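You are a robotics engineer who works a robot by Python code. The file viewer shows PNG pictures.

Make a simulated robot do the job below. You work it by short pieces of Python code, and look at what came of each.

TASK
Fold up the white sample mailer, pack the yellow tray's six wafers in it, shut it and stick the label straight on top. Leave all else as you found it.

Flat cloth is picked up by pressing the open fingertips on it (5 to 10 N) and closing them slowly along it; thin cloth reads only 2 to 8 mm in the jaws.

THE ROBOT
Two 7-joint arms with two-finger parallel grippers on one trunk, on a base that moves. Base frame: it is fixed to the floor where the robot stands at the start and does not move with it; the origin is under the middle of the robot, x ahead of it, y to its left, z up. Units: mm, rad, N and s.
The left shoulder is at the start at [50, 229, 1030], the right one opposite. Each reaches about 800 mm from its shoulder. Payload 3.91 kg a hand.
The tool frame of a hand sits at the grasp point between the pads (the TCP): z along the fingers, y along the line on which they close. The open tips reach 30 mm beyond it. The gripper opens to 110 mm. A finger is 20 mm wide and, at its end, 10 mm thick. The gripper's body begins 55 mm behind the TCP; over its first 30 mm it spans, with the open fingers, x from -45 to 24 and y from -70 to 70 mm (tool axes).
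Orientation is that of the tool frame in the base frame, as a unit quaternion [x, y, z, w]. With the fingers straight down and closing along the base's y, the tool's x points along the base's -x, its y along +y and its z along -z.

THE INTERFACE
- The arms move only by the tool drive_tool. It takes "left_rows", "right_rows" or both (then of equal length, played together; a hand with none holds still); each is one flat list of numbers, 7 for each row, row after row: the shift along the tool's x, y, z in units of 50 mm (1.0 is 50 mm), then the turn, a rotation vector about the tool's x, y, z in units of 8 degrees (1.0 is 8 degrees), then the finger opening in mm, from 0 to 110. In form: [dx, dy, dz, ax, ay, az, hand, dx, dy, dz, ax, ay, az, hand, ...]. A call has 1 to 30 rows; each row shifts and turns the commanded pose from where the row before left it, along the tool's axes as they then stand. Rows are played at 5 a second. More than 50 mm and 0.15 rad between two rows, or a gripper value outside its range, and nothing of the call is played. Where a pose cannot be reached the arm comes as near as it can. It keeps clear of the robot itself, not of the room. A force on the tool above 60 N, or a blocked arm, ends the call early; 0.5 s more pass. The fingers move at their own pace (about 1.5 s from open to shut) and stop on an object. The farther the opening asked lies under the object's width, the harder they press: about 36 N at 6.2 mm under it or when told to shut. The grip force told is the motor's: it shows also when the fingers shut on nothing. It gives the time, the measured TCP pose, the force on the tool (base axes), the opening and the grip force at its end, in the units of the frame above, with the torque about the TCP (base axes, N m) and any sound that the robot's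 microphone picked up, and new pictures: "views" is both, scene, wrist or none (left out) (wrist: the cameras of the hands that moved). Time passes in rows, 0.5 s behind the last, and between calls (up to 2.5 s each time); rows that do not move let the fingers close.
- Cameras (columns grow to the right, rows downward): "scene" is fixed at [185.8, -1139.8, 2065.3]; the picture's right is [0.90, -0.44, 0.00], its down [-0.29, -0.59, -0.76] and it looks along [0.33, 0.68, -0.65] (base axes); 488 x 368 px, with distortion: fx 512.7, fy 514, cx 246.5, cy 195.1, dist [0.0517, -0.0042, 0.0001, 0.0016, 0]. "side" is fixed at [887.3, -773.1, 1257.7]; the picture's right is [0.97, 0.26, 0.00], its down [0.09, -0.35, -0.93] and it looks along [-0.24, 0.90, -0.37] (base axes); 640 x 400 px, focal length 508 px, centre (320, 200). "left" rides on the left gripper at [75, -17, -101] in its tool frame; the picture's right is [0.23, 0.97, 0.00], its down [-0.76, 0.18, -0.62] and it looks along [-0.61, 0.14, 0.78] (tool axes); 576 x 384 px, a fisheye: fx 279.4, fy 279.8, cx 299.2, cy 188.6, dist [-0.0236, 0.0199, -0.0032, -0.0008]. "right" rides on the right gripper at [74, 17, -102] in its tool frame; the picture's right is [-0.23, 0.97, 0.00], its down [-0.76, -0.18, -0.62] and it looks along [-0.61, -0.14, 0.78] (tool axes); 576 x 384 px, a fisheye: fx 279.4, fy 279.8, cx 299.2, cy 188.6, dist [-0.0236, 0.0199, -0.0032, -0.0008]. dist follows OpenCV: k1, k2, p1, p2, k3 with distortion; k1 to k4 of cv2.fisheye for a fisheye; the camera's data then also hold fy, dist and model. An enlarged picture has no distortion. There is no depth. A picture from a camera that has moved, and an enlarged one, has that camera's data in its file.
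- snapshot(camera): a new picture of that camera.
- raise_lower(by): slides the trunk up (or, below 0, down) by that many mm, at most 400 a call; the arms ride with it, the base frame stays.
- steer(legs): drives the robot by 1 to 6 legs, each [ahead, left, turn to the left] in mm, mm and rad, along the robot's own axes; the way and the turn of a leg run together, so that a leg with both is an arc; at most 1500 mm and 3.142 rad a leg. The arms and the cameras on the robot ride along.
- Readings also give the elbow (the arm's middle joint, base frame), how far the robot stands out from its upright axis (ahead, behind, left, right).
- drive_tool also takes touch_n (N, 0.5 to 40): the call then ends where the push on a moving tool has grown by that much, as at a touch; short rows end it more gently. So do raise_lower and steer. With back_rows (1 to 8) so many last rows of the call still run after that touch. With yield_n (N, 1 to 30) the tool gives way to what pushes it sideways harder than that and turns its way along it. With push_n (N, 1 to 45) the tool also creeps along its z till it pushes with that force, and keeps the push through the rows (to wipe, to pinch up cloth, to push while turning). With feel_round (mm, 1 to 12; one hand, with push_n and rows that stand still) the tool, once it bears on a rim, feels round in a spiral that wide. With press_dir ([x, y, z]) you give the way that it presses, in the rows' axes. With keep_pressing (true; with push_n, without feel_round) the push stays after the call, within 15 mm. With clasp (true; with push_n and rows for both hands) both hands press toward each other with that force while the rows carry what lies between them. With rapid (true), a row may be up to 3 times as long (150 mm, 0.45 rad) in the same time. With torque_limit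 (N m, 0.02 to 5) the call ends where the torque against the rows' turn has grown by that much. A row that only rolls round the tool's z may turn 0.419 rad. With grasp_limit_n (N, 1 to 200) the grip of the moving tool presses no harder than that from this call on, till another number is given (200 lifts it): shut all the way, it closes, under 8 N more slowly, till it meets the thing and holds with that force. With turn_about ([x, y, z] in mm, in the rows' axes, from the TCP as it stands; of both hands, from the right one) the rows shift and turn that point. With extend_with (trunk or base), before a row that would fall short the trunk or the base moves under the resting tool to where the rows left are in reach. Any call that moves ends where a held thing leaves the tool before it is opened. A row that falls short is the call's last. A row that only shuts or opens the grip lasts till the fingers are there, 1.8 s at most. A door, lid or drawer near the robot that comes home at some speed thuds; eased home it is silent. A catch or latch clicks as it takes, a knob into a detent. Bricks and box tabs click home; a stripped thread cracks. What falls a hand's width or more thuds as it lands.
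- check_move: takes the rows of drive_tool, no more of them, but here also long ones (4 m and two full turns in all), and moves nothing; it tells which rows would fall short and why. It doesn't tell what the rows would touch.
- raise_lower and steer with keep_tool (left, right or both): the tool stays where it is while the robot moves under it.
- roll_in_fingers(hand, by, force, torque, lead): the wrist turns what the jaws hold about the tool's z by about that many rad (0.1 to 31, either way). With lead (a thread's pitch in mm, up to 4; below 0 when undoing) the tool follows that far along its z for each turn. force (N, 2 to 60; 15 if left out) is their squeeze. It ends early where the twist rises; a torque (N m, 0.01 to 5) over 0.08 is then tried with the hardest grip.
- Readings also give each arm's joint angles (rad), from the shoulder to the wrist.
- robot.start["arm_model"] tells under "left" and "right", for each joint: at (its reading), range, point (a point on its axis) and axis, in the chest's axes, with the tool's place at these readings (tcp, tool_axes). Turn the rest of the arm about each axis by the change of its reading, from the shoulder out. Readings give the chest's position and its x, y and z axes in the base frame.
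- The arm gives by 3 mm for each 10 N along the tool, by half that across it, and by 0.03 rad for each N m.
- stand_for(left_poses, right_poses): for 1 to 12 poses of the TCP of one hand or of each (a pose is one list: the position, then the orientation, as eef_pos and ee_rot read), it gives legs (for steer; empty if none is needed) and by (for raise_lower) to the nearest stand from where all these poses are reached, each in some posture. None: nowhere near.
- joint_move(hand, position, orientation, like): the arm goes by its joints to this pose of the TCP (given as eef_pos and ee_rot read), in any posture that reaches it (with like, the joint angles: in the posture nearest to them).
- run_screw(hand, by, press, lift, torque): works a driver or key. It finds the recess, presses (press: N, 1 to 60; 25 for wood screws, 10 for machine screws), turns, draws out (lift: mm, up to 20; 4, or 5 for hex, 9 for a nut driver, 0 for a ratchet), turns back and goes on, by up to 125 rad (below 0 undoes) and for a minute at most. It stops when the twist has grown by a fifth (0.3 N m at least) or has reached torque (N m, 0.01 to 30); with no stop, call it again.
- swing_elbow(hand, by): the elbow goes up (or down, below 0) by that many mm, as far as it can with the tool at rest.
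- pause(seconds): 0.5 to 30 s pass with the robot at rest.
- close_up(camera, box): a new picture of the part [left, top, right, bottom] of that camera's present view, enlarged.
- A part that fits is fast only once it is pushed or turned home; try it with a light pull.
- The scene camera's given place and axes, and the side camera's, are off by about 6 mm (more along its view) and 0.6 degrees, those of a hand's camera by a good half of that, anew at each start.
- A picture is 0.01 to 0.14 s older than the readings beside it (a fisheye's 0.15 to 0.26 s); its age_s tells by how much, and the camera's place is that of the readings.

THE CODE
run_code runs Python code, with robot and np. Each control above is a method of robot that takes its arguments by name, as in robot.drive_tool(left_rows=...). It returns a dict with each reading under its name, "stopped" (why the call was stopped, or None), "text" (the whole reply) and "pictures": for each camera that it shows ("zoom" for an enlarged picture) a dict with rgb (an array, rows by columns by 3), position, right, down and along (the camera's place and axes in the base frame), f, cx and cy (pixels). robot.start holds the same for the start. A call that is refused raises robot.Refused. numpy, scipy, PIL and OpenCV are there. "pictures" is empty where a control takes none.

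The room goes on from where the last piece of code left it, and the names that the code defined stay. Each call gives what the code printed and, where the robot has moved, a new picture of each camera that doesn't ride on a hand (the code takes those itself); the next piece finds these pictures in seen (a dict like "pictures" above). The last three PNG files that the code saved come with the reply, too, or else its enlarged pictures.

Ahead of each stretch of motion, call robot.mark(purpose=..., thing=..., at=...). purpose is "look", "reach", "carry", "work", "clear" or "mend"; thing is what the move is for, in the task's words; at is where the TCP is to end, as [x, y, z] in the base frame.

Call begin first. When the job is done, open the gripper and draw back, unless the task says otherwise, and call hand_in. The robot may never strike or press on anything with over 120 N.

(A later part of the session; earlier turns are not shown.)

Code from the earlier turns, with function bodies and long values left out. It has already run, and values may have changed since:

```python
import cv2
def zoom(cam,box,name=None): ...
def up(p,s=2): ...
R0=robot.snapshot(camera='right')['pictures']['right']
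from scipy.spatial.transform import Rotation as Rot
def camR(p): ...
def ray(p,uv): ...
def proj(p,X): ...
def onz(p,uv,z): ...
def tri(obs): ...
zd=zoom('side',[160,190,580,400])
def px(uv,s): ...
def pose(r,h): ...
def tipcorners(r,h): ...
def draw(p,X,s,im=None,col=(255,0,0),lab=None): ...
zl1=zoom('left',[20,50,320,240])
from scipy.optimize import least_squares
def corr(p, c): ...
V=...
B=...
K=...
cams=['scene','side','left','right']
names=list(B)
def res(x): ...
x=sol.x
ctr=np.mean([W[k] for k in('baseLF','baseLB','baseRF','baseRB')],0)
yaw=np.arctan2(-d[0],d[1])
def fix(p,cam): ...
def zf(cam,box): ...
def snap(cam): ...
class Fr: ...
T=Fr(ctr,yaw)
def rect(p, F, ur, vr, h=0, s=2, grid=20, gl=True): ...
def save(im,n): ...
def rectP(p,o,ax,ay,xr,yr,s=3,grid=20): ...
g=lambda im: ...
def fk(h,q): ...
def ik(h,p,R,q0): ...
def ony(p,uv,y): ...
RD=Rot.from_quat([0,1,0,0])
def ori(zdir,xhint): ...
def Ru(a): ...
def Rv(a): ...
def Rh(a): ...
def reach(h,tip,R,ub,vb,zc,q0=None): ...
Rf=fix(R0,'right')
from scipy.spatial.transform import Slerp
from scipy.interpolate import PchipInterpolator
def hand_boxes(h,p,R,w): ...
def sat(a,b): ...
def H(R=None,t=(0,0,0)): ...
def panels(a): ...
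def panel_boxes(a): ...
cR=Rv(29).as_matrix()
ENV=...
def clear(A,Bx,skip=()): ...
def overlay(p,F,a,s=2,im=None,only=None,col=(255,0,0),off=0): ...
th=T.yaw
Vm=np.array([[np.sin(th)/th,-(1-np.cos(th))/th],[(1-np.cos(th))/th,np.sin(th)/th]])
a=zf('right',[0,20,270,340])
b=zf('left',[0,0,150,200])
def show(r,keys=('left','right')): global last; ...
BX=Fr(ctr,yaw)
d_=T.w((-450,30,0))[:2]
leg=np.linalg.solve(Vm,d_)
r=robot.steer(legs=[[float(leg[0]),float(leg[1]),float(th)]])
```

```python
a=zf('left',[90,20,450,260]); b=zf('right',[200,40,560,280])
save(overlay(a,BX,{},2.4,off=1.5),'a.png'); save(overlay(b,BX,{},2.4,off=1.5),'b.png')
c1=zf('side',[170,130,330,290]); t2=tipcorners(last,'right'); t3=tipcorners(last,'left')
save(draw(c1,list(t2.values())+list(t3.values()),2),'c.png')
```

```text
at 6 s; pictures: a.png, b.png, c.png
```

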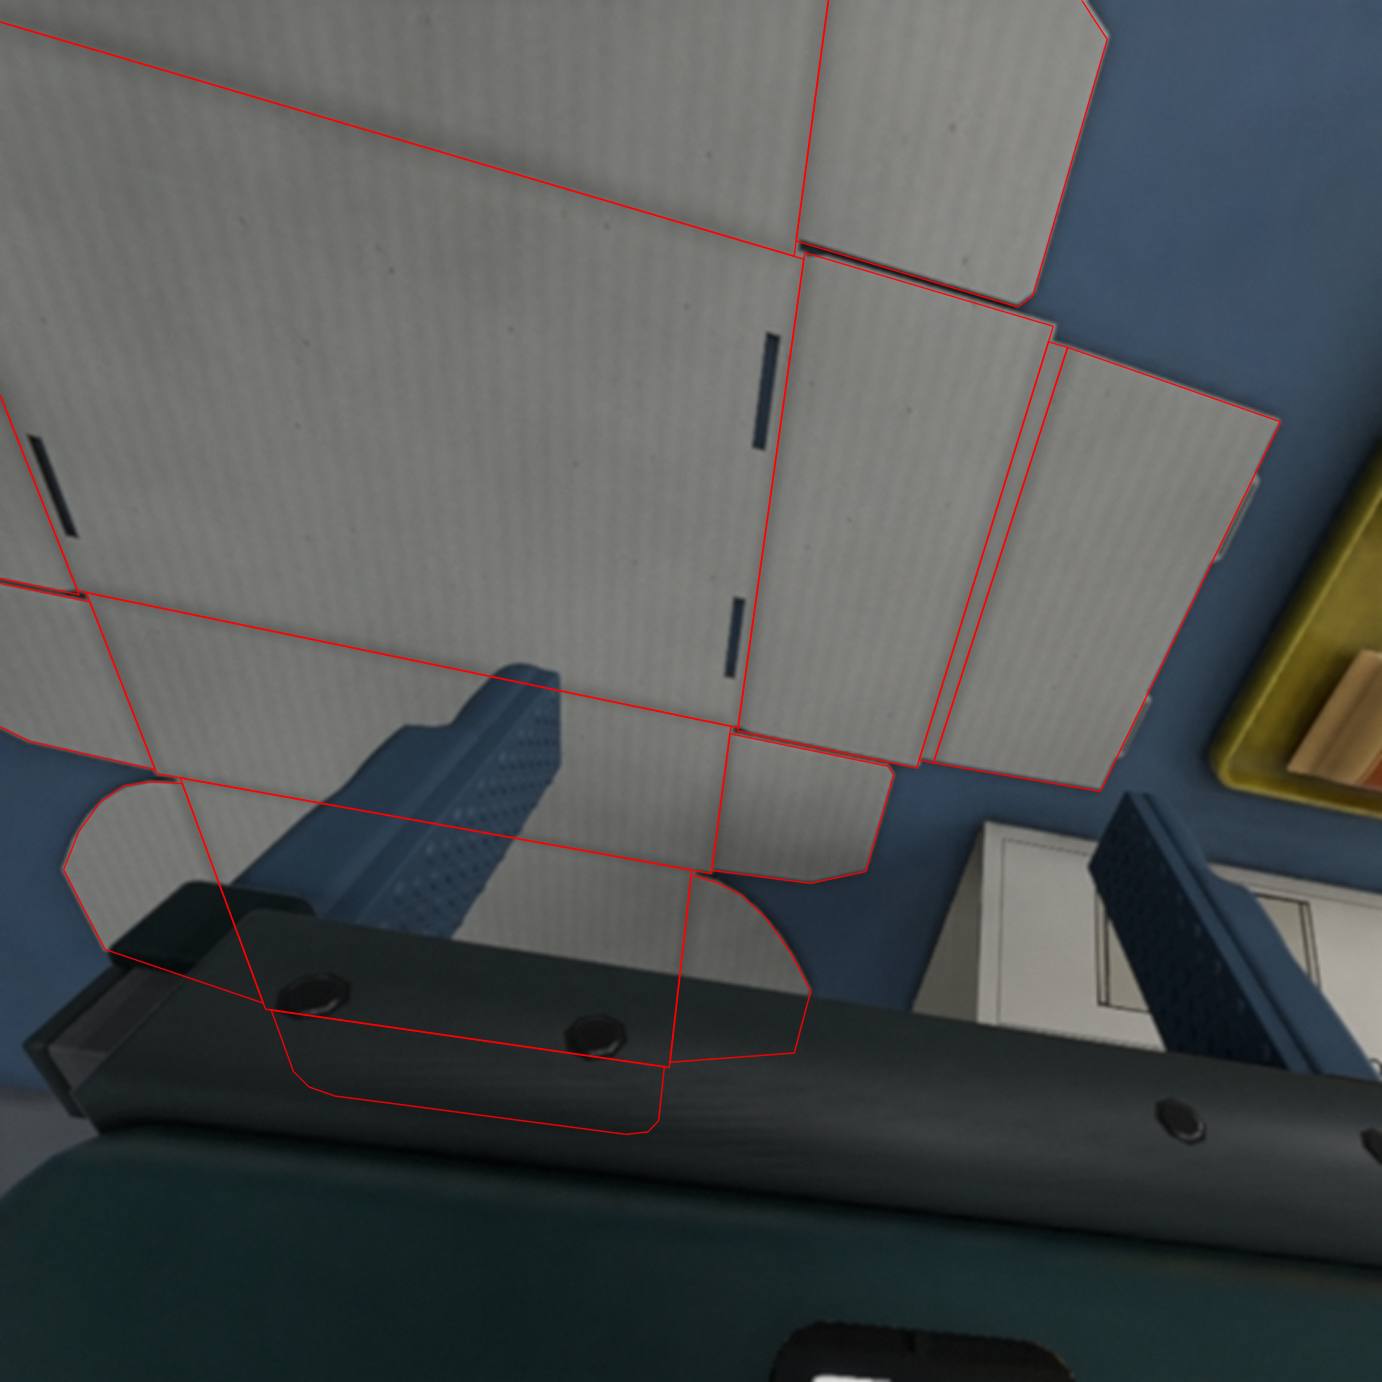

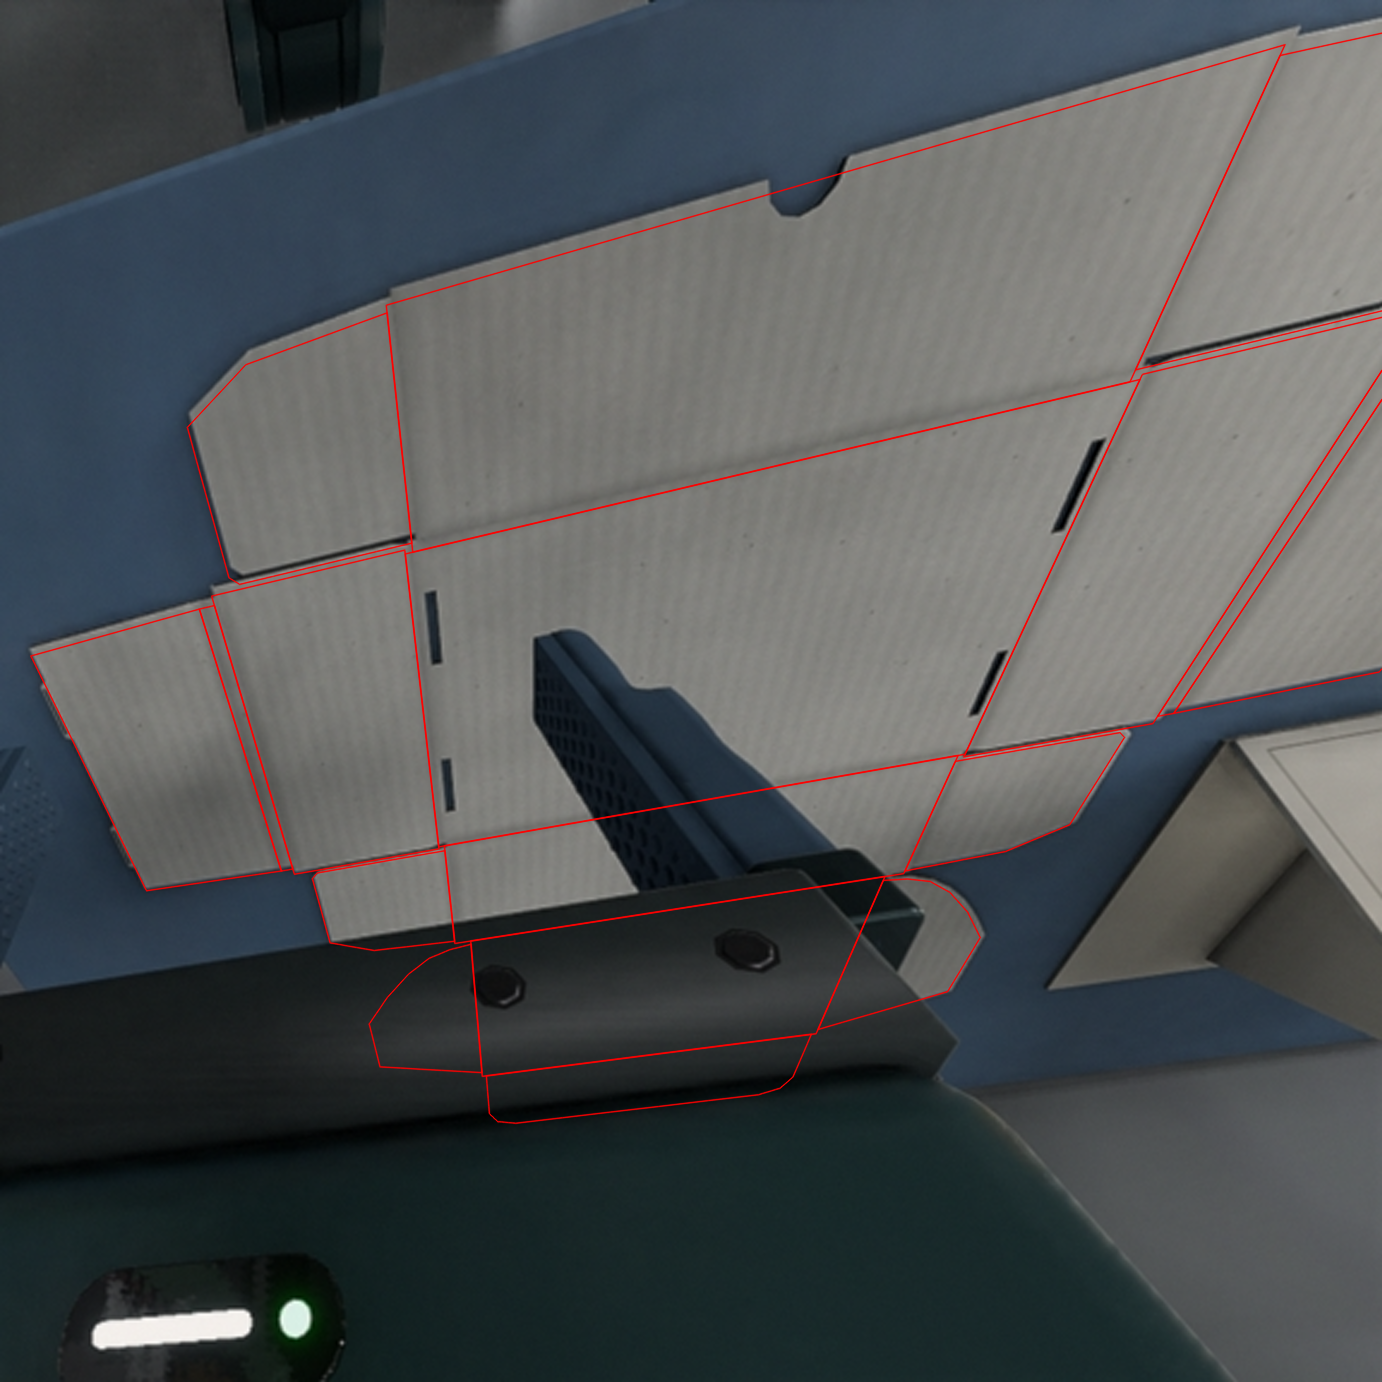

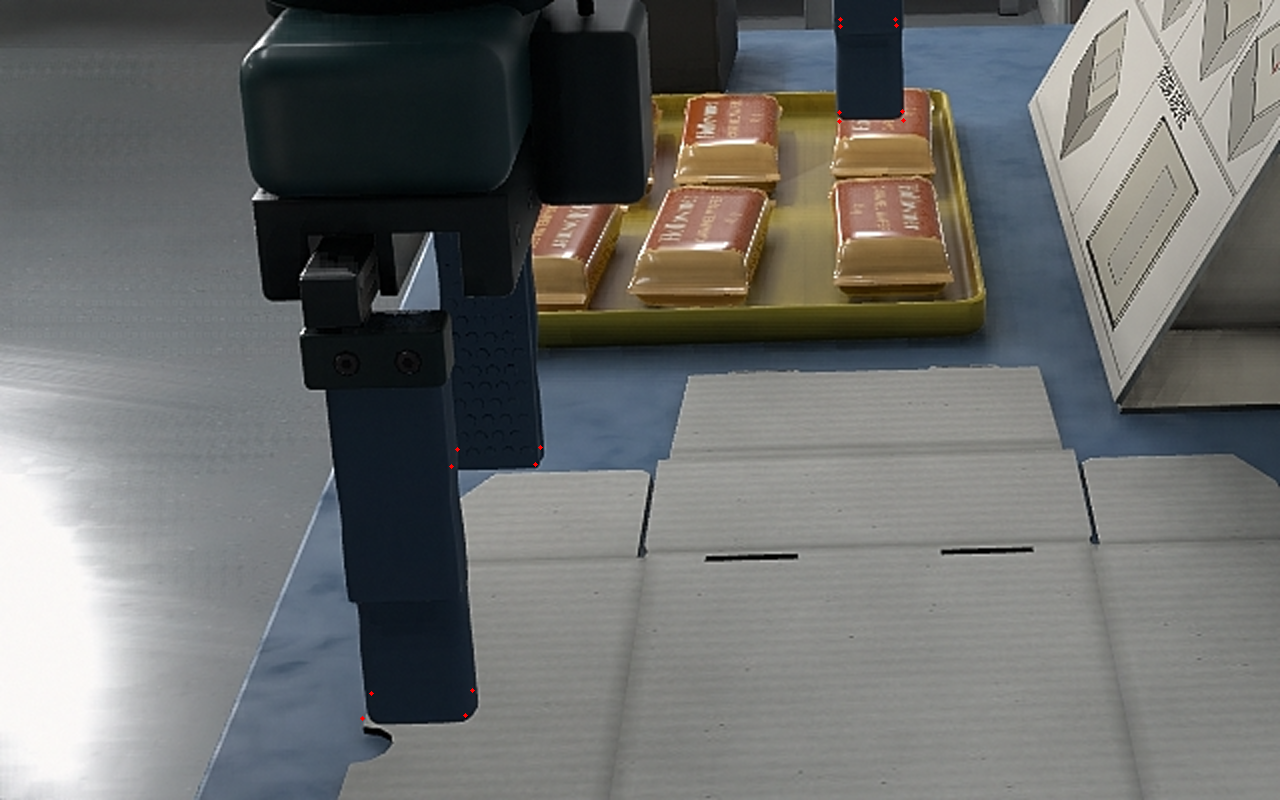

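```python
a_raw=zoom('left',[90,20,450,260]); b_raw=zoom('right',[200,40,560,280]); c_raw=zoom('side',[170,130,330,290])
V['l3']=(a_raw,2.4,'left'); V['r3']=(b_raw,2.4,'right'); V['z4']=(c_raw,2,'side')
for n,uv in dict(frontL=(1299,27),frontR=(391,290),notchL=(849,155),notchR=(768,180),earRF1=(189,413),earRF2=(248,350),inRF=(30,647),inRB=(146,890),topRF=(213,586),slotRF=(434,627),slotRB=(448,785),slotLF=(1079,485),slotLB=(988,683),earLB1=(1073,823),earLB2=(1009,850),flapL1=(950,990),flapL2=(985,934),topRB=(295,873)).items(): B[n]['r3']=uv
for n,uv in dict(inLF=(1280,421),inLB=(1101,790),topLF=(1054,325),earLF1=(1108,38),slotLF=(766,391),slotLB=(735,637),slotRB=(52,486),earLB1=(866,871),earLB2=(812,883),flapL2=(811,991),flapR1=(105,949),flapR2=(63,868)).items(): B[n]['l3']=uv
K+=[(t2[(1,1,0)],'r3',(534,636)),(t2[(-1,1,0)],'r3',(534,720)),(t2[(1,-1,1)],'z4',(367,724)),(t2[(-1,-1,1)],'z4',(470,722)),(t2[(-1,1,0)],'z4',(538,468)),(t3[(1,-1,1)],'z4',(838,119)),(t3[(-1,-1,1)],'z4',(902,118))]
sol=least_squares(res,x,loss='soft_l1'); x=sol.x
CC={c:x[6*i:6*i+6]*[.01,.01,.01,1,1,1] for i,c in enumerate(cams)}
W={n:x[25+2*i:27+2*i] for i,n in enumerate(names)}
pairs=[('inLF','inRB'),('inLB','inRF'),('slotLF','slotRB'),('slotLB','slotRF'),('topLF','topRB'),('topLB','topRF'),('earLF1','earRB1'),('earLB1','earRF1')]
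c2=np.mean([(W[a_]+W[b_])/2 for a_,b_ in pairs],0)
d=sum(W[a_]-W[b_] for a_,b_ in [('inLF','inRF'),('inLB','inRB'),('earLF1','earRF1'),('flapL1','flapR1'),('topLF','topRF'),('topLB','topRB')])
BX=Fr(c2,np.arctan2(-d[0],d[1]),x[24]); print(np.sqrt(np.mean(sol.fun**2)),BX.o,round(BX.yaw,4),np.round(x[:24].reshape(4,6),2).tolist())
for n in('flapR1','flapR2','inRF','inRB','inLF','inLB','frontL','frontR','notchL'): print(n,BX.l(np.r_[W[n],x[24]]))
# ---- motion helpers. A key is (rows, point, R, w[, ref]) in the box frame; ref is the tool point meant (default: middle between the tips)
cmd={}
def sync(r,hs=('left','right')):
    for h in hs:
        p,R=pose(r,h); cmd[h]=(p,R,cmd[h][2] if h in cmd else 110.)
sync(last)
TIP=np.array([0,0,30.])
def pad(s,w): return np.array([0,s*w/2,30.])
def traj(h,keys,start=None,ease=(True,True)):
    p,R,w=start or cmd[h]; ts=[0]; Rs=[BX.R.inv()*R]; Ps=[BX.l(p)+Rs[0].apply(TIP)]; Ws=[w]
    for k in keys:
        ref=k[4] if len(k)>4 else TIP
        ts.append(ts[-1]+k[0]); Rs.append(k[2]); Ps.append(np.array(k[1],float)+k[2].apply(TIP-ref)); Ws.append(k[3])
    ts=np.array(ts,float); tt=np.arange(1,int(ts[-1])+1)
    from scipy.interpolate import CubicHermiteSpline as CH
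    def itp(Y,ez=True):
        Y=np.array(Y,float); D=PchipInterpolator(ts,Y).derivative()(ts)
        if ez:
            if ease[0]: D[0]=(Y[1]-Y[0])/(ts[1]-ts[0])*0.35
            if ease[1]: D[-1]=(Y[-1]-Y[-2])/(ts[-1]-ts[-2])*0.2
        return CH(ts,Y,D)(tt)
    Q=np.array([r.as_quat() for r in Rs])
    for i in range(1,len(Q)):
        if Q[i]@Q[i-1]<0: Q[i]*=-1
    P=itp(Ps); Qs=itp(Q,False); Wv=np.interp(tt,ts,Ws); out=[]
    for a_,q,w in zip(P,Qs,Wv):
        R=Rot.from_quat(q/np.linalg.norm(q)); out.append((BX.w(a_-R.apply(TIP)),BX.R*R,float(w)))
    return out
def torows(h,tr,start=None):
    p,R,_=start or cmd[h]; rows=[]
    for p2,R2,w in tr:
        d=R.inv().apply(p2-p); rv=(R.inv()*R2).as_rotvec()
        lim=0.419 if np.linalg.norm(d)<1e-6 and np.linalg.norm(rv[:2])<1e-6 else 0.15
        assert np.linalg.norm(d)<=49.9 and np.linalg.norm(rv)<=lim-1e-4,(h,len(rows)//7,np.linalg.norm(d),np.linalg.norm(rv))
        rows+=[float(v_) for v_ in np.r_[d/50,rv/np.radians(8),min(110,max(0,w))]]; p,R=p2,R2
    return rows
def padto(tr,n): return tr+[tr[-1]]*(n-len(tr))
def mk(purpose,thing,tr): robot.mark(purpose=purpose,thing=thing,at=[round(float(v_)) for v_ in tr[-1][0]])
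def play(left=None,right=None,quiet=False,**kw):
    trs={h:t_ for h,t_ in(('left',left),('right',right)) if t_}; n=max(len(t_) for t_ in trs.values()); trs={h:padto(t_,n) for h,t_ in trs.items()}
    for h,t_ in trs.items(): torows(h,t_)
    k=int(np.ceil(n/30)); step=int(np.ceil(n/k))
    for i in range(0,n,step):
        r=robot.drive_tool(**{h+'_rows':torows(h,t_[i:i+step]) for h,t_ in trs.items()},**kw)
        for h,t_ in trs.items(): cmd[h]=t_[i:i+step][-1]
        if r['stopped'] or 'push_n' in kw:
            sync(r,trs); break
    show(r,() if quiet else tuple(trs))
    for h in trs:
        p,R=pose(r,h); print('  ',h,'meas-cmd',BX.R.inv().apply(p-cmd[h][0]),np.round(np.degrees(BX.R.inv().apply((R*cmd[h][1].inv()).as_rotvec())),1),'tq',np.round(BX.R.inv().apply(r[h+'_torque']),2).tolist())
    return r
def chk(left=None,right=None):
    trs={h:t_ for h,t_ in(('left',left),('right',right)) if t_}; n=max(len(t_) for t_ in trs.values()); kw={}
    for h,t_ in trs.items():
        t_=padto(t_,n); idx=np.unique(np.round(np.linspace(0,n-1,min(n,30))).astype(int)); p,R,_=cmd[h]; rows=[]
        for i in idx:
            p2,R2,w=t_[i]; rows+=[float(v_) for v_ in np.r_[R.inv().apply(p2-p)/50,(R.inv()*R2).as_rotvec()/np.radians(8),w]]; p,R=p2,R2
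        kw[h+'_rows']=rows
    print(robot.check_move(**kw)['text'])
def hb(h,s): return hand_boxes(h,BX.l(s[0]),BX.R.inv()*s[1],s[2])
def env():
    M=(BX.R.inv()*T.R).as_matrix(); return [(n,BX.l(T.w(c_)),M@R_,e_) for n,c_,R_,e_ in ENV]
def scan(h,tr,angs,other=None,lim=8,every=1):
    oh='left' if h=='right' else 'right'
    for i,s in list(enumerate(tr))[::every]:
        a_=angs(i) if callable(angs) else angs
        o_=other[min(i,len(other)-1)] if other else cmd[oh]
        c_=[q for q in clear(hb(h,s),panel_boxes(a_)+env()+[('o_'+b_[0],)+b_[1:] for b_ in hb(oh,o_)]) if q[0]<(lim+15 if q[2][:2]=='o_' else lim)]
        if c_: print(i,c_[:5])
def iks(h,tr,chest=None,every=3):
    q=np.array(last[h+'_joint angles']); c0=np.array(last['chest position']) if chest is None else chest; A=np.array(last['chest axes']); out=[]
    for i,(p,R,w) in list(enumerate(tr))[::every]+[(len(tr)-1,tr[-1])]:
        q,e=ik(h,A@(p-c0),A@R.as_matrix(),q); print(i,np.round(q,2).tolist(),round(e,1),'elbow',T.l(c0+A.T@fk(h,q)[2][3]))
def onwall(th,r_,n_):   # back wall: point (u,h)
    t_=np.radians(th); return 77.5+r_*np.cos(t_)-n_*np.sin(t_), -1.5+r_*np.sin(t_)+n_*np.cos(t_)
ch=np.array(last['chest position'])+T.R.apply([60,0,0])
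HL=traj('left',[(10,(-20,10,0),Rv(-28)*RD,80)])
PR=pad(-1,110)
t0=traj('right',[(12,(240,-190,-2.5),Ru(2.5)*RD,110,PR),(10,(195,-195,8),Ru(76)*RD,110,PR),(6,(195,-108,8),Ru(76)*RD,110,PR)])
iks('right',t0,ch,4); iks('left',HL,ch,20)
ks=[];ths=[]
for th_ in range(10,121,10):
    u_,h_=onwall(th_,118-18*min(1,th_/60),-1.5); ph=th_*55/120; ks.append((1,(u_,-108,h_),Rv(-ph)*Ru(76+6*min(1,th_/60))*RD,110,PR+[-10,0,0])); ths.append(th_)
t1=traj('right',ks,start=t0[-1]); iks('right',t0+t1,ch,6)
scan('right',t1,lambda i:dict(back=ths[i],flapR=20),other=HL[-1:])
scan('left',HL[-1:],dict(back=120,flapR=20),other=t1[-1:],lim=40)
```

```text
0.7823099566346706 [ 675.8 -124.9  863.1] 0.315 [[-0.22, -1.69, -1.17, -1.33, 1.9, 5.56], [-0.24, -0.03, 0.39, -1.63, 0.56, 4.18], [0.53, -0.47, 0.39, 1.44, 3.82, 0.41], [0.06, 0.85, -0.0, 0.23, -0.23, 0.42]]
flapR1 [ 275.9 -184.4    0. ]
flapR2 [ 222.7 -184.6    0. ]
inRF [ -71.2 -287.7    0. ]
inRB [  71.9 -287.9    0. ]
inLF [-71.5 287.7   0. ]
inLB [ 71.4 288.6   0. ]
frontL [-156.   122.3    0. ]
frontR [-155.5 -122.7    0. ]
notchL [-156.1   10.8    0. ]
0 [1.57, 1.04, -1.32, 2.35, -1.4, 1.75, -1.82] 0.0 elbow [-167.4 -453.2  302.2]
4 [1.48, 0.82, -1.44, 1.88, -1.61, 1.64, -2.09] 0.0 elbow [-115.6 -408.8  279.7]
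8 [1.42, 0.45, -1.49, 1.12, -1.68, 1.51, -2.48] 0.0 elbow [ -56.3 -313.2  256.8]
12 [1.4, 0.28, -1.46, 0.73, -1.65, 1.45, -2.71] 0.0 elbow [ -41.6 -263.1  249. ]
16 [1.16, 0.52, -0.96, 0.83, -1.41, 1.48, -2.97] 0.0 elbow [ -82.5 -337.1  199.3]
20 [0.8, 0.39, -0.04, 0.9, -1.57, 1.76, -2.97] 29.0 elbow [-121.  -312.1  112. ]
24 [0.78, 0.32, -0.04, 0.92, -1.57, 1.72, -2.97] 21.6 elbow [-119.1 -293.   103.4]
27 [0.78, 0.26, -0.1, 0.95, -1.57, 1.66, -2.97] 14.0 elbow [-116.2 -274.7   98.6]
0 [1.69, 0.67, -1.45, 2.02, -1.44, 1.7, -1.78] 0.0 elbow [-85.8 438.8 331.7]
9 [1.39, 0.17, -1.78, 2.07, -2.3, 1.63, -1.19] 0.0 elbow [-36.4 295.7 237.7]
0 [1.57, 1.04, -1.32, 2.35, -1.4, 1.75, -1.82] 0.0 elbow [-167.4 -453.2  302.2]
6 [1.45, 0.64, -1.49, 1.52, -1.66, 1.57, -2.27] 0.0 elbow [ -83.1 -366.6  269. ]
12 [1.4, 0.28, -1.47, 0.73, -1.64, 1.45, -2.71] 0.0 elbow [ -41.5 -263.2  249.7]
18 [0.89, 0.45, -0.31, 0.9, -1.57, 1.66, -2.97] 19.3 elbow [-111.1 -326.8  135.2]
24 [0.78, 0.32, -0.04, 0.92, -1.57, 1.72, -2.97] 21.6 elbow [-119.1 -293.   103.4]
30 [0.6, 0.24, 0.06, 1.33, -1.57, 1.69, -2.97] 15.4 elbow [-154.3 -271.    61.3]
36 [0.32, 0.1, 0.31, 1.96, -1.57, 1.85, -2.97] 49.7 elbow [-225.3 -233.5   12.1]
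39 [0.21, 0.02, 0.41, 2.19, -1.55, 1.98, -2.97] 89.6 elbow [-257.4 -211.4   -0.8]
0 [(-3.2, 'f-', 'flapR'), (-3.2, 'f-', 'lid'), (-0.4, 'F-', 'flapR'), (0.2, 'F-', 'flapR'), (1.8, 'f-', 'flapR')]
1 [(-4.9, 'f-', 'flapR'), (-4.9, 'f-', 'lid'), (-1.6, 'F-', 'flapR'), (-0.4, 'F-', 'flapR'), (1.5, 'f-', 'flapR')]
2 [(-6.6, 'f-', 'flapR'), (-6.0, 'f-', 'lid'), (-1.5, 'F-', 'flapR'), (-0.5, 'F-', 'flapR'), (1.3, 'f-', 'flapR')]
3 [(-8.3, 'f-', 'flapR'), (-6.0, 'f-', 'lid'), (-1.4, 'F-', 'flapR'), (-0.1, 'F-', 'flapR'), (1.4, 'f-', 'flapR')]
4 [(-9.5, 'f-', 'flapR'), (-6.0, 'f-', 'lid'), (-1.3, 'F-', 'flapR'), (0.8, 'F-', 'flapR'), (1.6, 'f-', 'flapR')]
5 [(-9.3, 'f-', 'flapR'), (-6.0, 'f-', 'lid'), (-1.2, 'F-', 'flapR'), (-1.1, 'f-', 'back'), (-0.9, 'F-', 'earRB')]
6 [(-10.6, 'f-', 'flapR'), (-6.0, 'f-', 'lid'), (-1.2, 'F-', 'flapR'), (0.6, 'f-', 'back'), (1.1, 'F-', 'earRB')]
7 [(-11.7, 'f-', 'flapR'), (-6.0, 'f-', 'lid'), (-1.2, 'F-', 'flapR'), (0.8, 'F-', 'flapR'), (1.5, 'f-', 'flapR')]
8 [(-12.8, 'f-', 'flapR'), (-6.0, 'f-', 'lid'), (-1.2, 'F-', 'flapR'), (0.1, 'F-', 'flapR'), (0.8, 'motor', 'flapR')]
9 [(-13.7, 'f-', 'flapR'), (-6.0, 'f-', 'lid'), (-1.2, 'F-', 'flapR'), (-1.1, 'motor', 'flapR'), (-0.7, 'F-', 'flapR')]
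10 [(-14.2, 'f-', 'flapR'), (-6.0, 'f-', 'lid'), (-1.5, 'F-', 'flapR'), (-1.2, 'F-', 'flapR'), (-1.1, 'motor', 'flapR')]
11 [(-13.8, 'f-', 'flapR'), (-6.0, 'f-', 'lid'), (-2.3, 'F-', 'flapR'), (-1.2, 'F-', 'flapR'), (-1.1, 'motor', 'flapR')]
0 [(-4.7, 'f+', 'base'), (-4.7, 'f-', 'base'), (-1.1, 'f+', 'table'), (-1.1, 'f-', 'table'), (20.9, 'F+', 'base')]
at 6 s; pictures: 036_zoom.png, 037_zoom.png, 038_zoom.png
```

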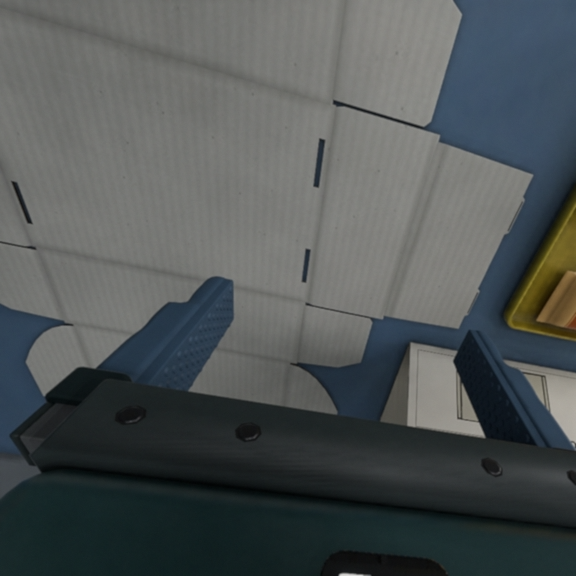

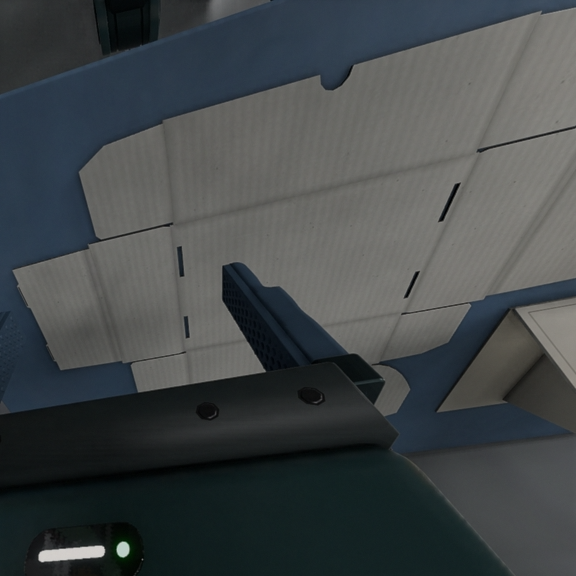

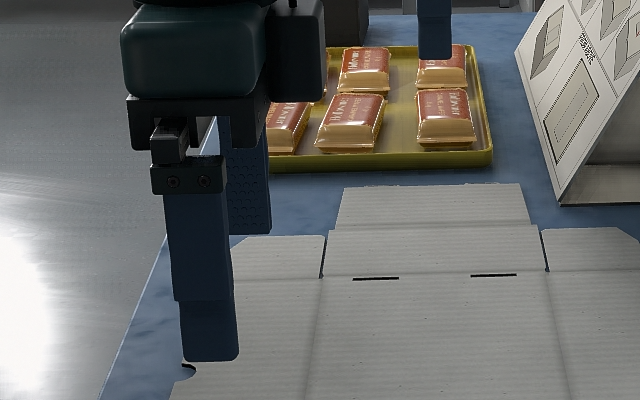

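```python
RC=Rh(-180)*RD; PP=pad(1,110)
sh=T.R.apply([60,0,0]); stL=(cmd['left'][0]+sh,)+cmd['left'][1:]; stR=(cmd['right'][0]+sh,)+cmd['right'][1:]
def plan0(sl=None,sr=None):
    tl_=traj('left',[(16,(-20,30,8),Rv(-28)*RD,80,np.array([10,0,30.]))],start=sl)
    tr_=traj('right',[(12,(130,-175,85),Rh(-90)*RD,110),(12,(243,-193,8),Ru(2.5)*Rh(-179.9)*RD,110,PP)],start=sr)
    return tl_,tr_
HL,t0=plan0(stL,stR)
scan('right',t0,{},other=HL); scan('left',HL,{},other=t0)
t0b=traj('right',[(10,(195,-195,8),Ru(76)*RC,110,PP),(6,(195,-108,8),Ru(76)*RC,110,PP)],start=t0[-1])
ks=[];ths=[]
for th_ in range(10,121,10):
    u_,h_=onwall(th_,118-18*min(1,th_/60),-1.5); ph=th_*100/120; ks.append((1,(u_,-108,h_),Rv(-ph)*Ru(76+4*min(1,th_/60))*RC,110,PP+[10,0,0])); ths.append(th_)
t1=traj('right',ks,start=t0b[-1]); iks('right',t0+t0b+t1,ch,4)
scan('right',t1,lambda i:dict(back=ths[i],flapR=20),other=HL[-1:],every=3)
```

```text
0 [1.57, 0.97, -1.34, 2.16, -1.44, 1.76, -1.79] 0.0 elbow [-149.9 -440.5  302.6]
4 [1.55, 0.9, -1.39, 1.98, -1.52, 1.73, -1.32] 0.0 elbow [-132.6 -426.1  297.3]
8 [1.52, 0.78, -1.42, 1.71, -1.59, 1.69, -0.97] 0.0 elbow [-107.4 -400.3  289. ]
12 [1.49, 0.66, -1.44, 1.46, -1.64, 1.64, -0.68] 0.0 elbow [ -85.4 -371.5  280.1]
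16 [1.45, 0.51, -1.45, 1.17, -1.68, 1.58, -0.35] 0.0 elbow [ -62.  -329.2  267.6]
20 [1.42, 0.33, -1.45, 0.84, -1.7, 1.52, 0.05] 0.0 elbow [ -44.  -277.1  256.2]
24 [1.37, 0.34, -1.34, 0.73, -1.59, 1.45, 0.35] 0.0 elbow [ -47.7 -282.5  242.9]
28 [1.14, 0.52, -0.95, 0.67, -1.14, 1.5, -0.02] 0.0 elbow [ -84.3 -336.6  193.9]
32 [1.04, 0.53, -0.78, 0.55, -0.92, 1.65, -0.17] 0.0 elbow [ -97.  -341.3  172.3]
36 [0.98, 0.53, -0.78, 0.71, -0.91, 1.53, -0.1] 0.0 elbow [-104.2 -340.1  157.9]
40 [0.85, 0.59, -0.74, 1.05, -0.92, 1.33, -0.1] 0.0 elbow [-132.3 -356.4  133.3]
44 [0.51, 0.76, -0.49, 1.58, -0.93, 1.12, -0.49] 0.0 elbow [-212.2 -402.7  105.5]
48 [0.1, 0.74, -0.2, 1.88, -0.96, 1.07, -1.07] 0.0 elbow [-298.6 -403.    70.7]
51 [-0.14, 0.61, -0.06, 1.91, -0.98, 1.16, -1.64] 0.0 elbow [-356.4 -373.4   43.8]
0 [(-2.0, 'f+', 'flapR'), (-1.9, 'f+', 'lid'), (0.7, 'F+', 'flapR'), (1.1, 'F+', 'flapR'), (2.2, 'f+', 'flapR')]
3 [(-3.5, 'f+', 'flapR'), (-3.4, 'f+', 'lid'), (0.0, 'F+', 'flapR'), (1.8, 'F+', 'flapR'), (2.2, 'f+', 'flapR')]
6 [(-5.0, 'f+', 'lid'), (-4.2, 'f+', 'flapR'), (-0.1, 'F+', 'flapR'), (0.5, 'F+', 'earRB'), (0.6, 'f+', 'back')]
9 [(-6.0, 'f+', 'lid'), (-5.6, 'f+', 'flapR'), (-1.4, 'F+', 'flapR'), (0.0, 'F+', 'earRB'), (0.1, 'f+', 'back')]
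at 6 s; pictures: none, as the robot has not moved
```

```python
robot.mark(purpose='reach',thing='white sample mailer',at=(cmd['right'][0]+sh).round().tolist())
r=robot.steer(legs=[[60.,0.,0.]]); show(r,()); sync(r); print(T.l(r['chest position']))
HL,t0=plan0(); chk(HL,t0)
mk('reach','white sample mailer',t0)
r=play(HL,t0)
a=zf('right',[300,90,480,260]); save(overlay(a,BX,{},2,off=1.5),'a.png')
b=zf('left',[120,60,480,300]); save(overlay(b,BX,{},2,off=1.5),'b.png')
```

```text
t 7.0 stopped: None
[-391.3   33.3  297.7]
every row is in reach
Traceback (most recent call last):
  File "code18", line 6, in <module>
    r=play(HL,t0)
  File "code16", line 55, in play
    for h,t_ in trs.items(): torows(h,t_)
                             ~~~~~~^^^^^^
  File "code16", line 48, in torows
    assert np.linalg.norm(d)<=49.9 and np.linalg.norm(rv)<=lim-1e-4,(h,len(rows)//7,np.linalg.norm(d),np.linalg.norm(rv))
           ^^^^^^^^^^^^^^^^^^^^^^^^^^^^^^^^^^^^^^^^^^^^^^^^^^^^^^^^
AssertionError: ('right', 0, np.float64(6.57069536062831), np.float64(0.15149434012019292))
at 7 s; pictures: scene, side
```

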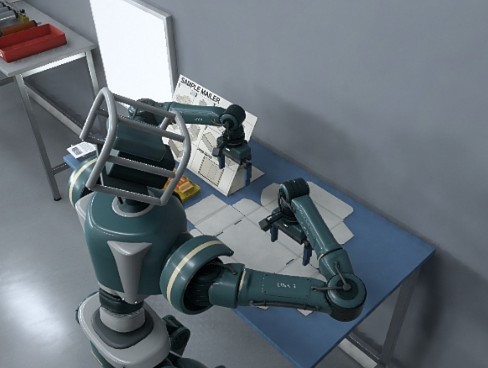

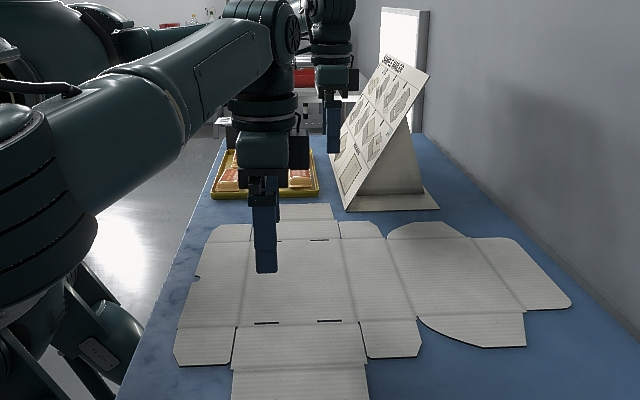

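```python
from scipy.interpolate import CubicHermiteSpline as CH
def traj(h,keys,start=None,ease=(True,True)):
    p,R,w=start or cmd[h]; ts=[0]; Rs=[BX.R.inv()*R]; Ps=[BX.l(p)+Rs[0].apply(TIP)]; Ws=[w]
    for k in keys:
        ref=k[4] if len(k)>4 else TIP
        ts.append(ts[-1]+k[0]); Rs.append(k[2]); Ps.append(np.array(k[1],float)+k[2].apply(TIP-ref)); Ws.append(k[3])
    ts=np.array(ts,float); tt=np.arange(1,int(ts[-1])+1); Y=np.array(Ps)
    D=PchipInterpolator(ts,Y).derivative()(ts)
    D[0]=(Y[1]-Y[0])/(ts[1]-ts[0])*(0.35 if ease[0] else 1); D[-1]=(Y[-1]-Y[-2])/(ts[-1]-ts[-2])*(0.2 if ease[1] else 1)
    P=CH(ts,Y,D)(tt); Qs=Slerp(ts,Rot.concatenate(Rs))(tt); Wv=np.interp(tt,ts,Ws)
    return [(BX.w(P[i]-Qs[i].apply(TIP)),BX.R*Qs[i],float(Wv[i])) for i in range(len(tt))]
HL,t0=plan0(); scan('right',t0,{},other=HL); scan('left',HL,{},other=t0)
mk('reach','white sample mailer',t0)
r=play(HL,t0)
a=zf('right',[300,90,480,260]); save(overlay(a,BX,{},2,off=1.5),'a.png')
b=zf('left',[120,60,480,300]); save(overlay(b,BX,{},2,off=1.5),'b.png')
```

```text
t 12.1 stopped: None
left tip [-10.2  30.6  12.9] z [0.47, -0.0, -0.88] x [-0.88, -0.0, -0.47] F [0.3 0.1 0.2] w 80.1 0.1 elb [-37.3 315.7 257. ] q [1.46, 0.24, -1.79, 2.12, -2.26, 1.59, -1.2]
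right tip [ 242.6 -137.6    9.6] z [-0.0, 0.04, -1.0] x [1.0, 0.0, -0.0] F [ 1.5 -0.3  0. ] w 110.1 0.1 elb [ -38.2 -250.5  253.4] q [1.42, 0.24, -1.44, 0.67, -1.7, 1.5, 0.42]
["left joints allow a turn about the tool's z of: [2.269, -4.712]", "right joints allow a turn about the tool's z of: [2.618, -3.316]"]
   left meas-cmd [0.9 0.7 0.1] [-0.2 -0.2  0.1] tq [0.01, -0.01, 0.04]
   right meas-cmd [-0.3  0.5 -0.8] [-0.1  0.1  0. ] tq [0.01, -0.01, 0.01]
at 12 s; pictures: scene, side, a.png, b.png
```

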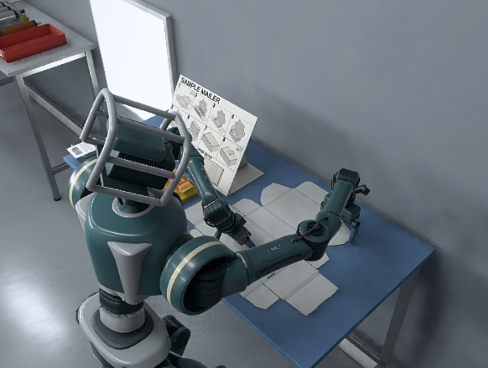

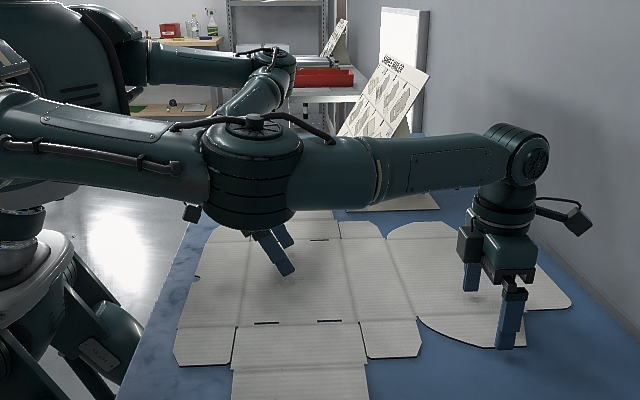

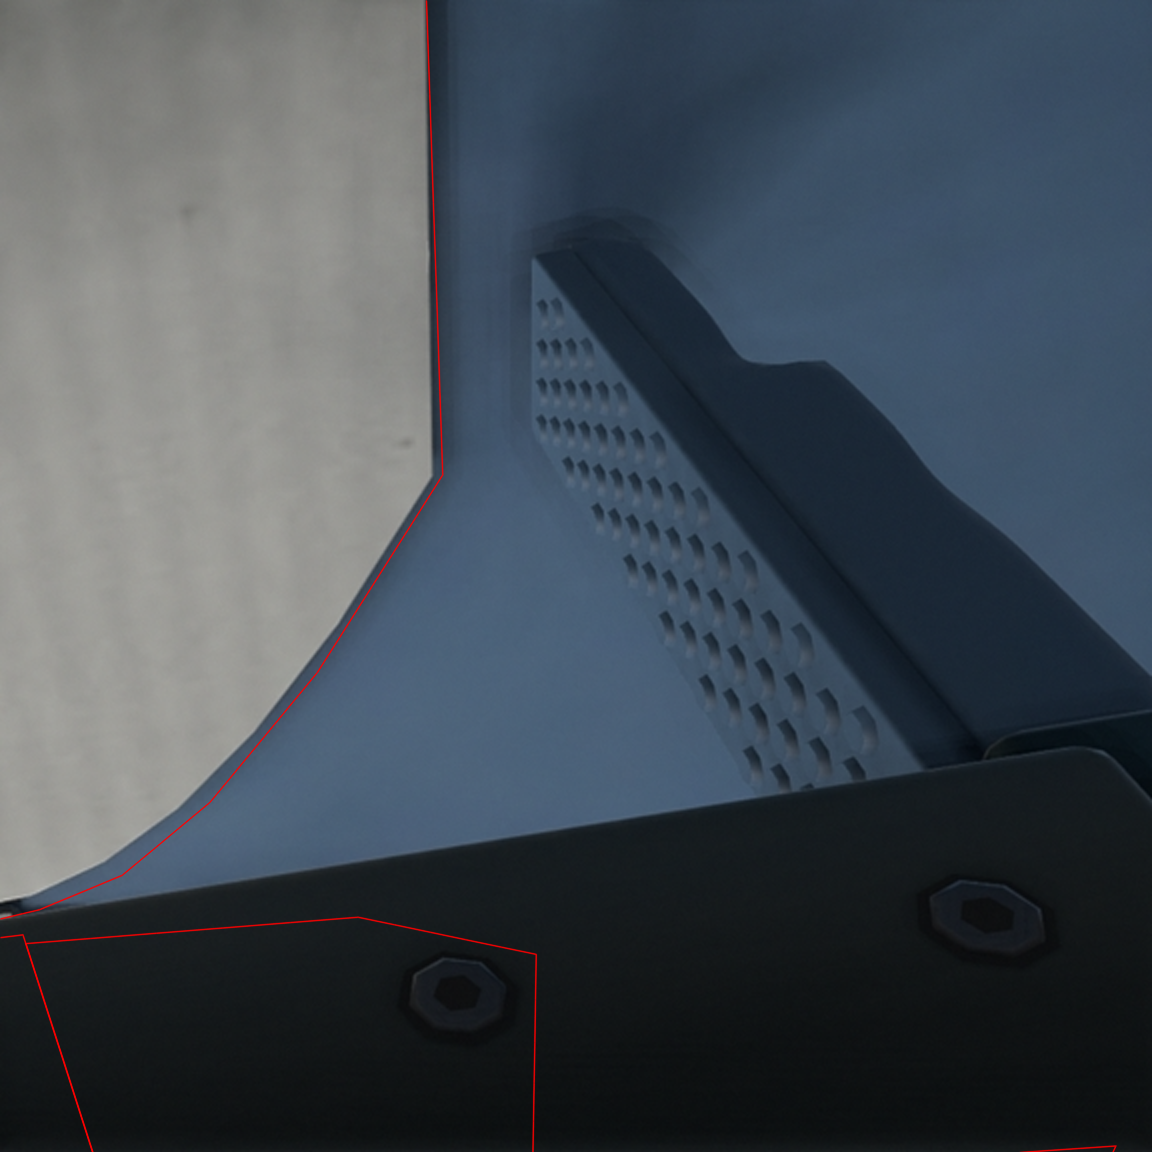

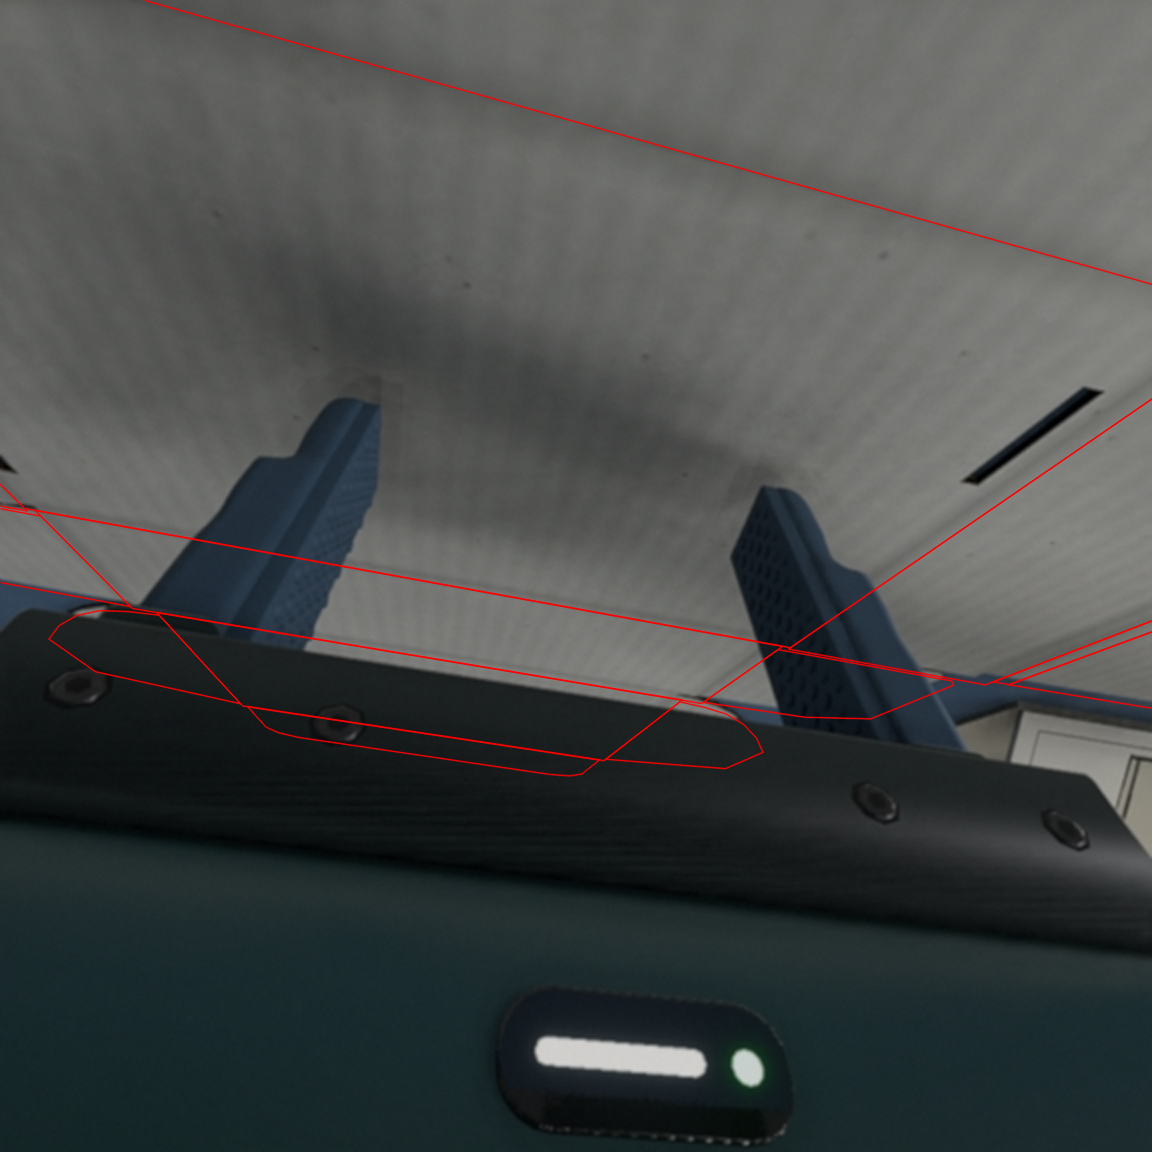

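```python
def hold(h,tr,F=25):
    pd=tr[-1][1].inv().apply([0,0,-1.])
    return play(**{h:tr},push_n=F,press_dir=[float(v_) for v_ in pd],keep_pressing=True)
def at(h,ref=TIP,r=None):
    p,R=pose(r or last,h); return BX.l(p+R.apply(ref))
E10=np.array([10,0,30.])
tr_=traj('left',[(2,(-20,30,1),Rv(-28)*RD,80,E10)]); tr_=padto(tr_,6)
mk('work','hold the mailer base down',tr_)
r=hold('left',tr_,28); print(at('left',E10))
```

```text
t 13.5 stopped: None
left tip [-11.8  31.5   3.6] z [0.49, 0.0, -0.87] x [-0.87, -0.0, -0.49] F [-1.2  5.6 28.8] w 80.2 0.2 elb [-37.9 316.5 255.4] q [1.45, 0.24, -1.82, 2.11, -2.3, 1.58, -1.19]
["left joints allow a turn about the tool's z of: [2.269, -4.712]"]
   left meas-cmd [0. 0. 0.] [0. 0. 0.] tq [0.22, -0.1, -0.05]
[-20.5  31.4  -1.3]
at 14 s; pictures: scene, side
```

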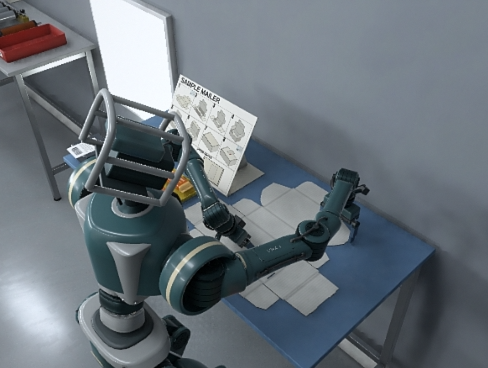

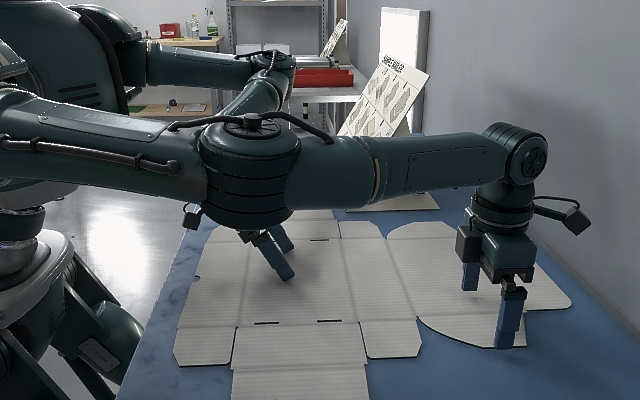

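```python
RP=Ru(2.6)*RC
tr_=traj('right',[(3,(243,-189.5,-1),RP,110,PP),(4,(243,-189.5,-6),RP,110,PP)],ease=(False,False))
mk('reach',"mailer lid's side flap",tr_)
r=play(right=tr_,touch_n=2); print(at('right',PP),at('right',PP+[0,10,0]),r['left_contact_force'])
```

```text
t 15.7 stopped: stopped in row 7 (right hand): the force on the tool changed by as much as was asked; the commanded pose now lies on the row's line, as far along as the tool got
right tip [ 241.9 -134.8   -0.5] z [-0.0, 0.04, -1.0] x [1.0, -0.01, -0.0] F [-0.7  1.   0.2] w 110.1 0.1 elb [ -40.6 -244.3  245.4] q [1.4, 0.22, -1.44, 0.65, -1.7, 1.48, 0.42]
["right joints allow a turn about the tool's z of: [2.618, -3.316]", "stopped in row 7 (right hand): the force on the tool changed by as much as was asked; the commanded pose now lies on the row's line, as far along as the tool got"]
   right meas-cmd [0. 0. 0.] [0. 0. 0.] tq [-0.02, 0.01, -0.03]
[ 241.6 -189.8   -2.7] [ 241.6 -199.8   -3.1] [-2.3, 4.0, 26.6]
at 16 s; pictures: scene, side
```

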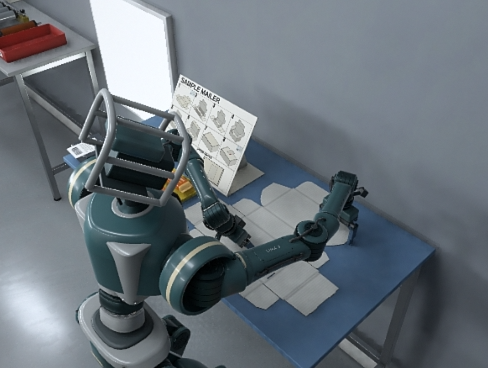

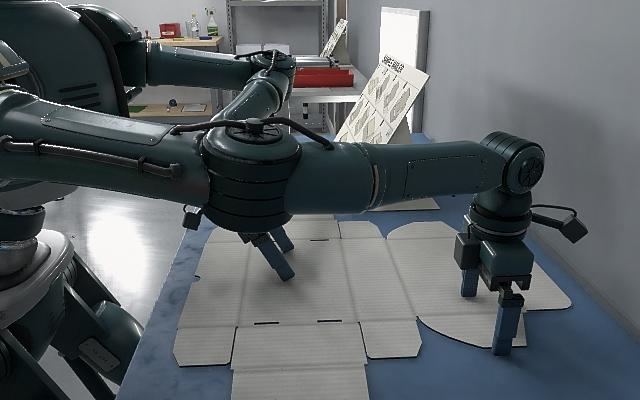

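```python
tr_=padto(traj('right',[(3,(242,-183.2,-2.6),RP,110,PP)]),5)
mk('work',"lift the mailer lid's side flap",tr_)
r=play(right=tr_); print(at('right',PP),BX.R.inv().apply(r['left_contact_force']))
a=zf('right',[300,90,480,260]); save(overlay(a,BX,{},1.5,off=1.5),'a.png')
```

```text
t 16.7 stopped: None
right tip [ 241.6 -131.    -0.7] z [0.0, 0.04, -1.0] x [1.0, 0.0, 0.0] F [-1.9 -3.7  0.7] w 110.1 0.1 elb [ -40.4 -244.   244.7] q [1.4, 0.21, -1.44, 0.64, -1.71, 1.47, 0.42]
["right joints allow a turn about the tool's z of: [2.618, -3.316]"]
   right meas-cmd [-0.6 -2.7 -0.6] [-0.1 -0.3  0. ] tq [-0.23, 0.04, -0.04]
[ 241.6 -185.9   -3.1] [-1.1  6.3 27.4]
at 17 s; pictures: scene, side, a.png
```

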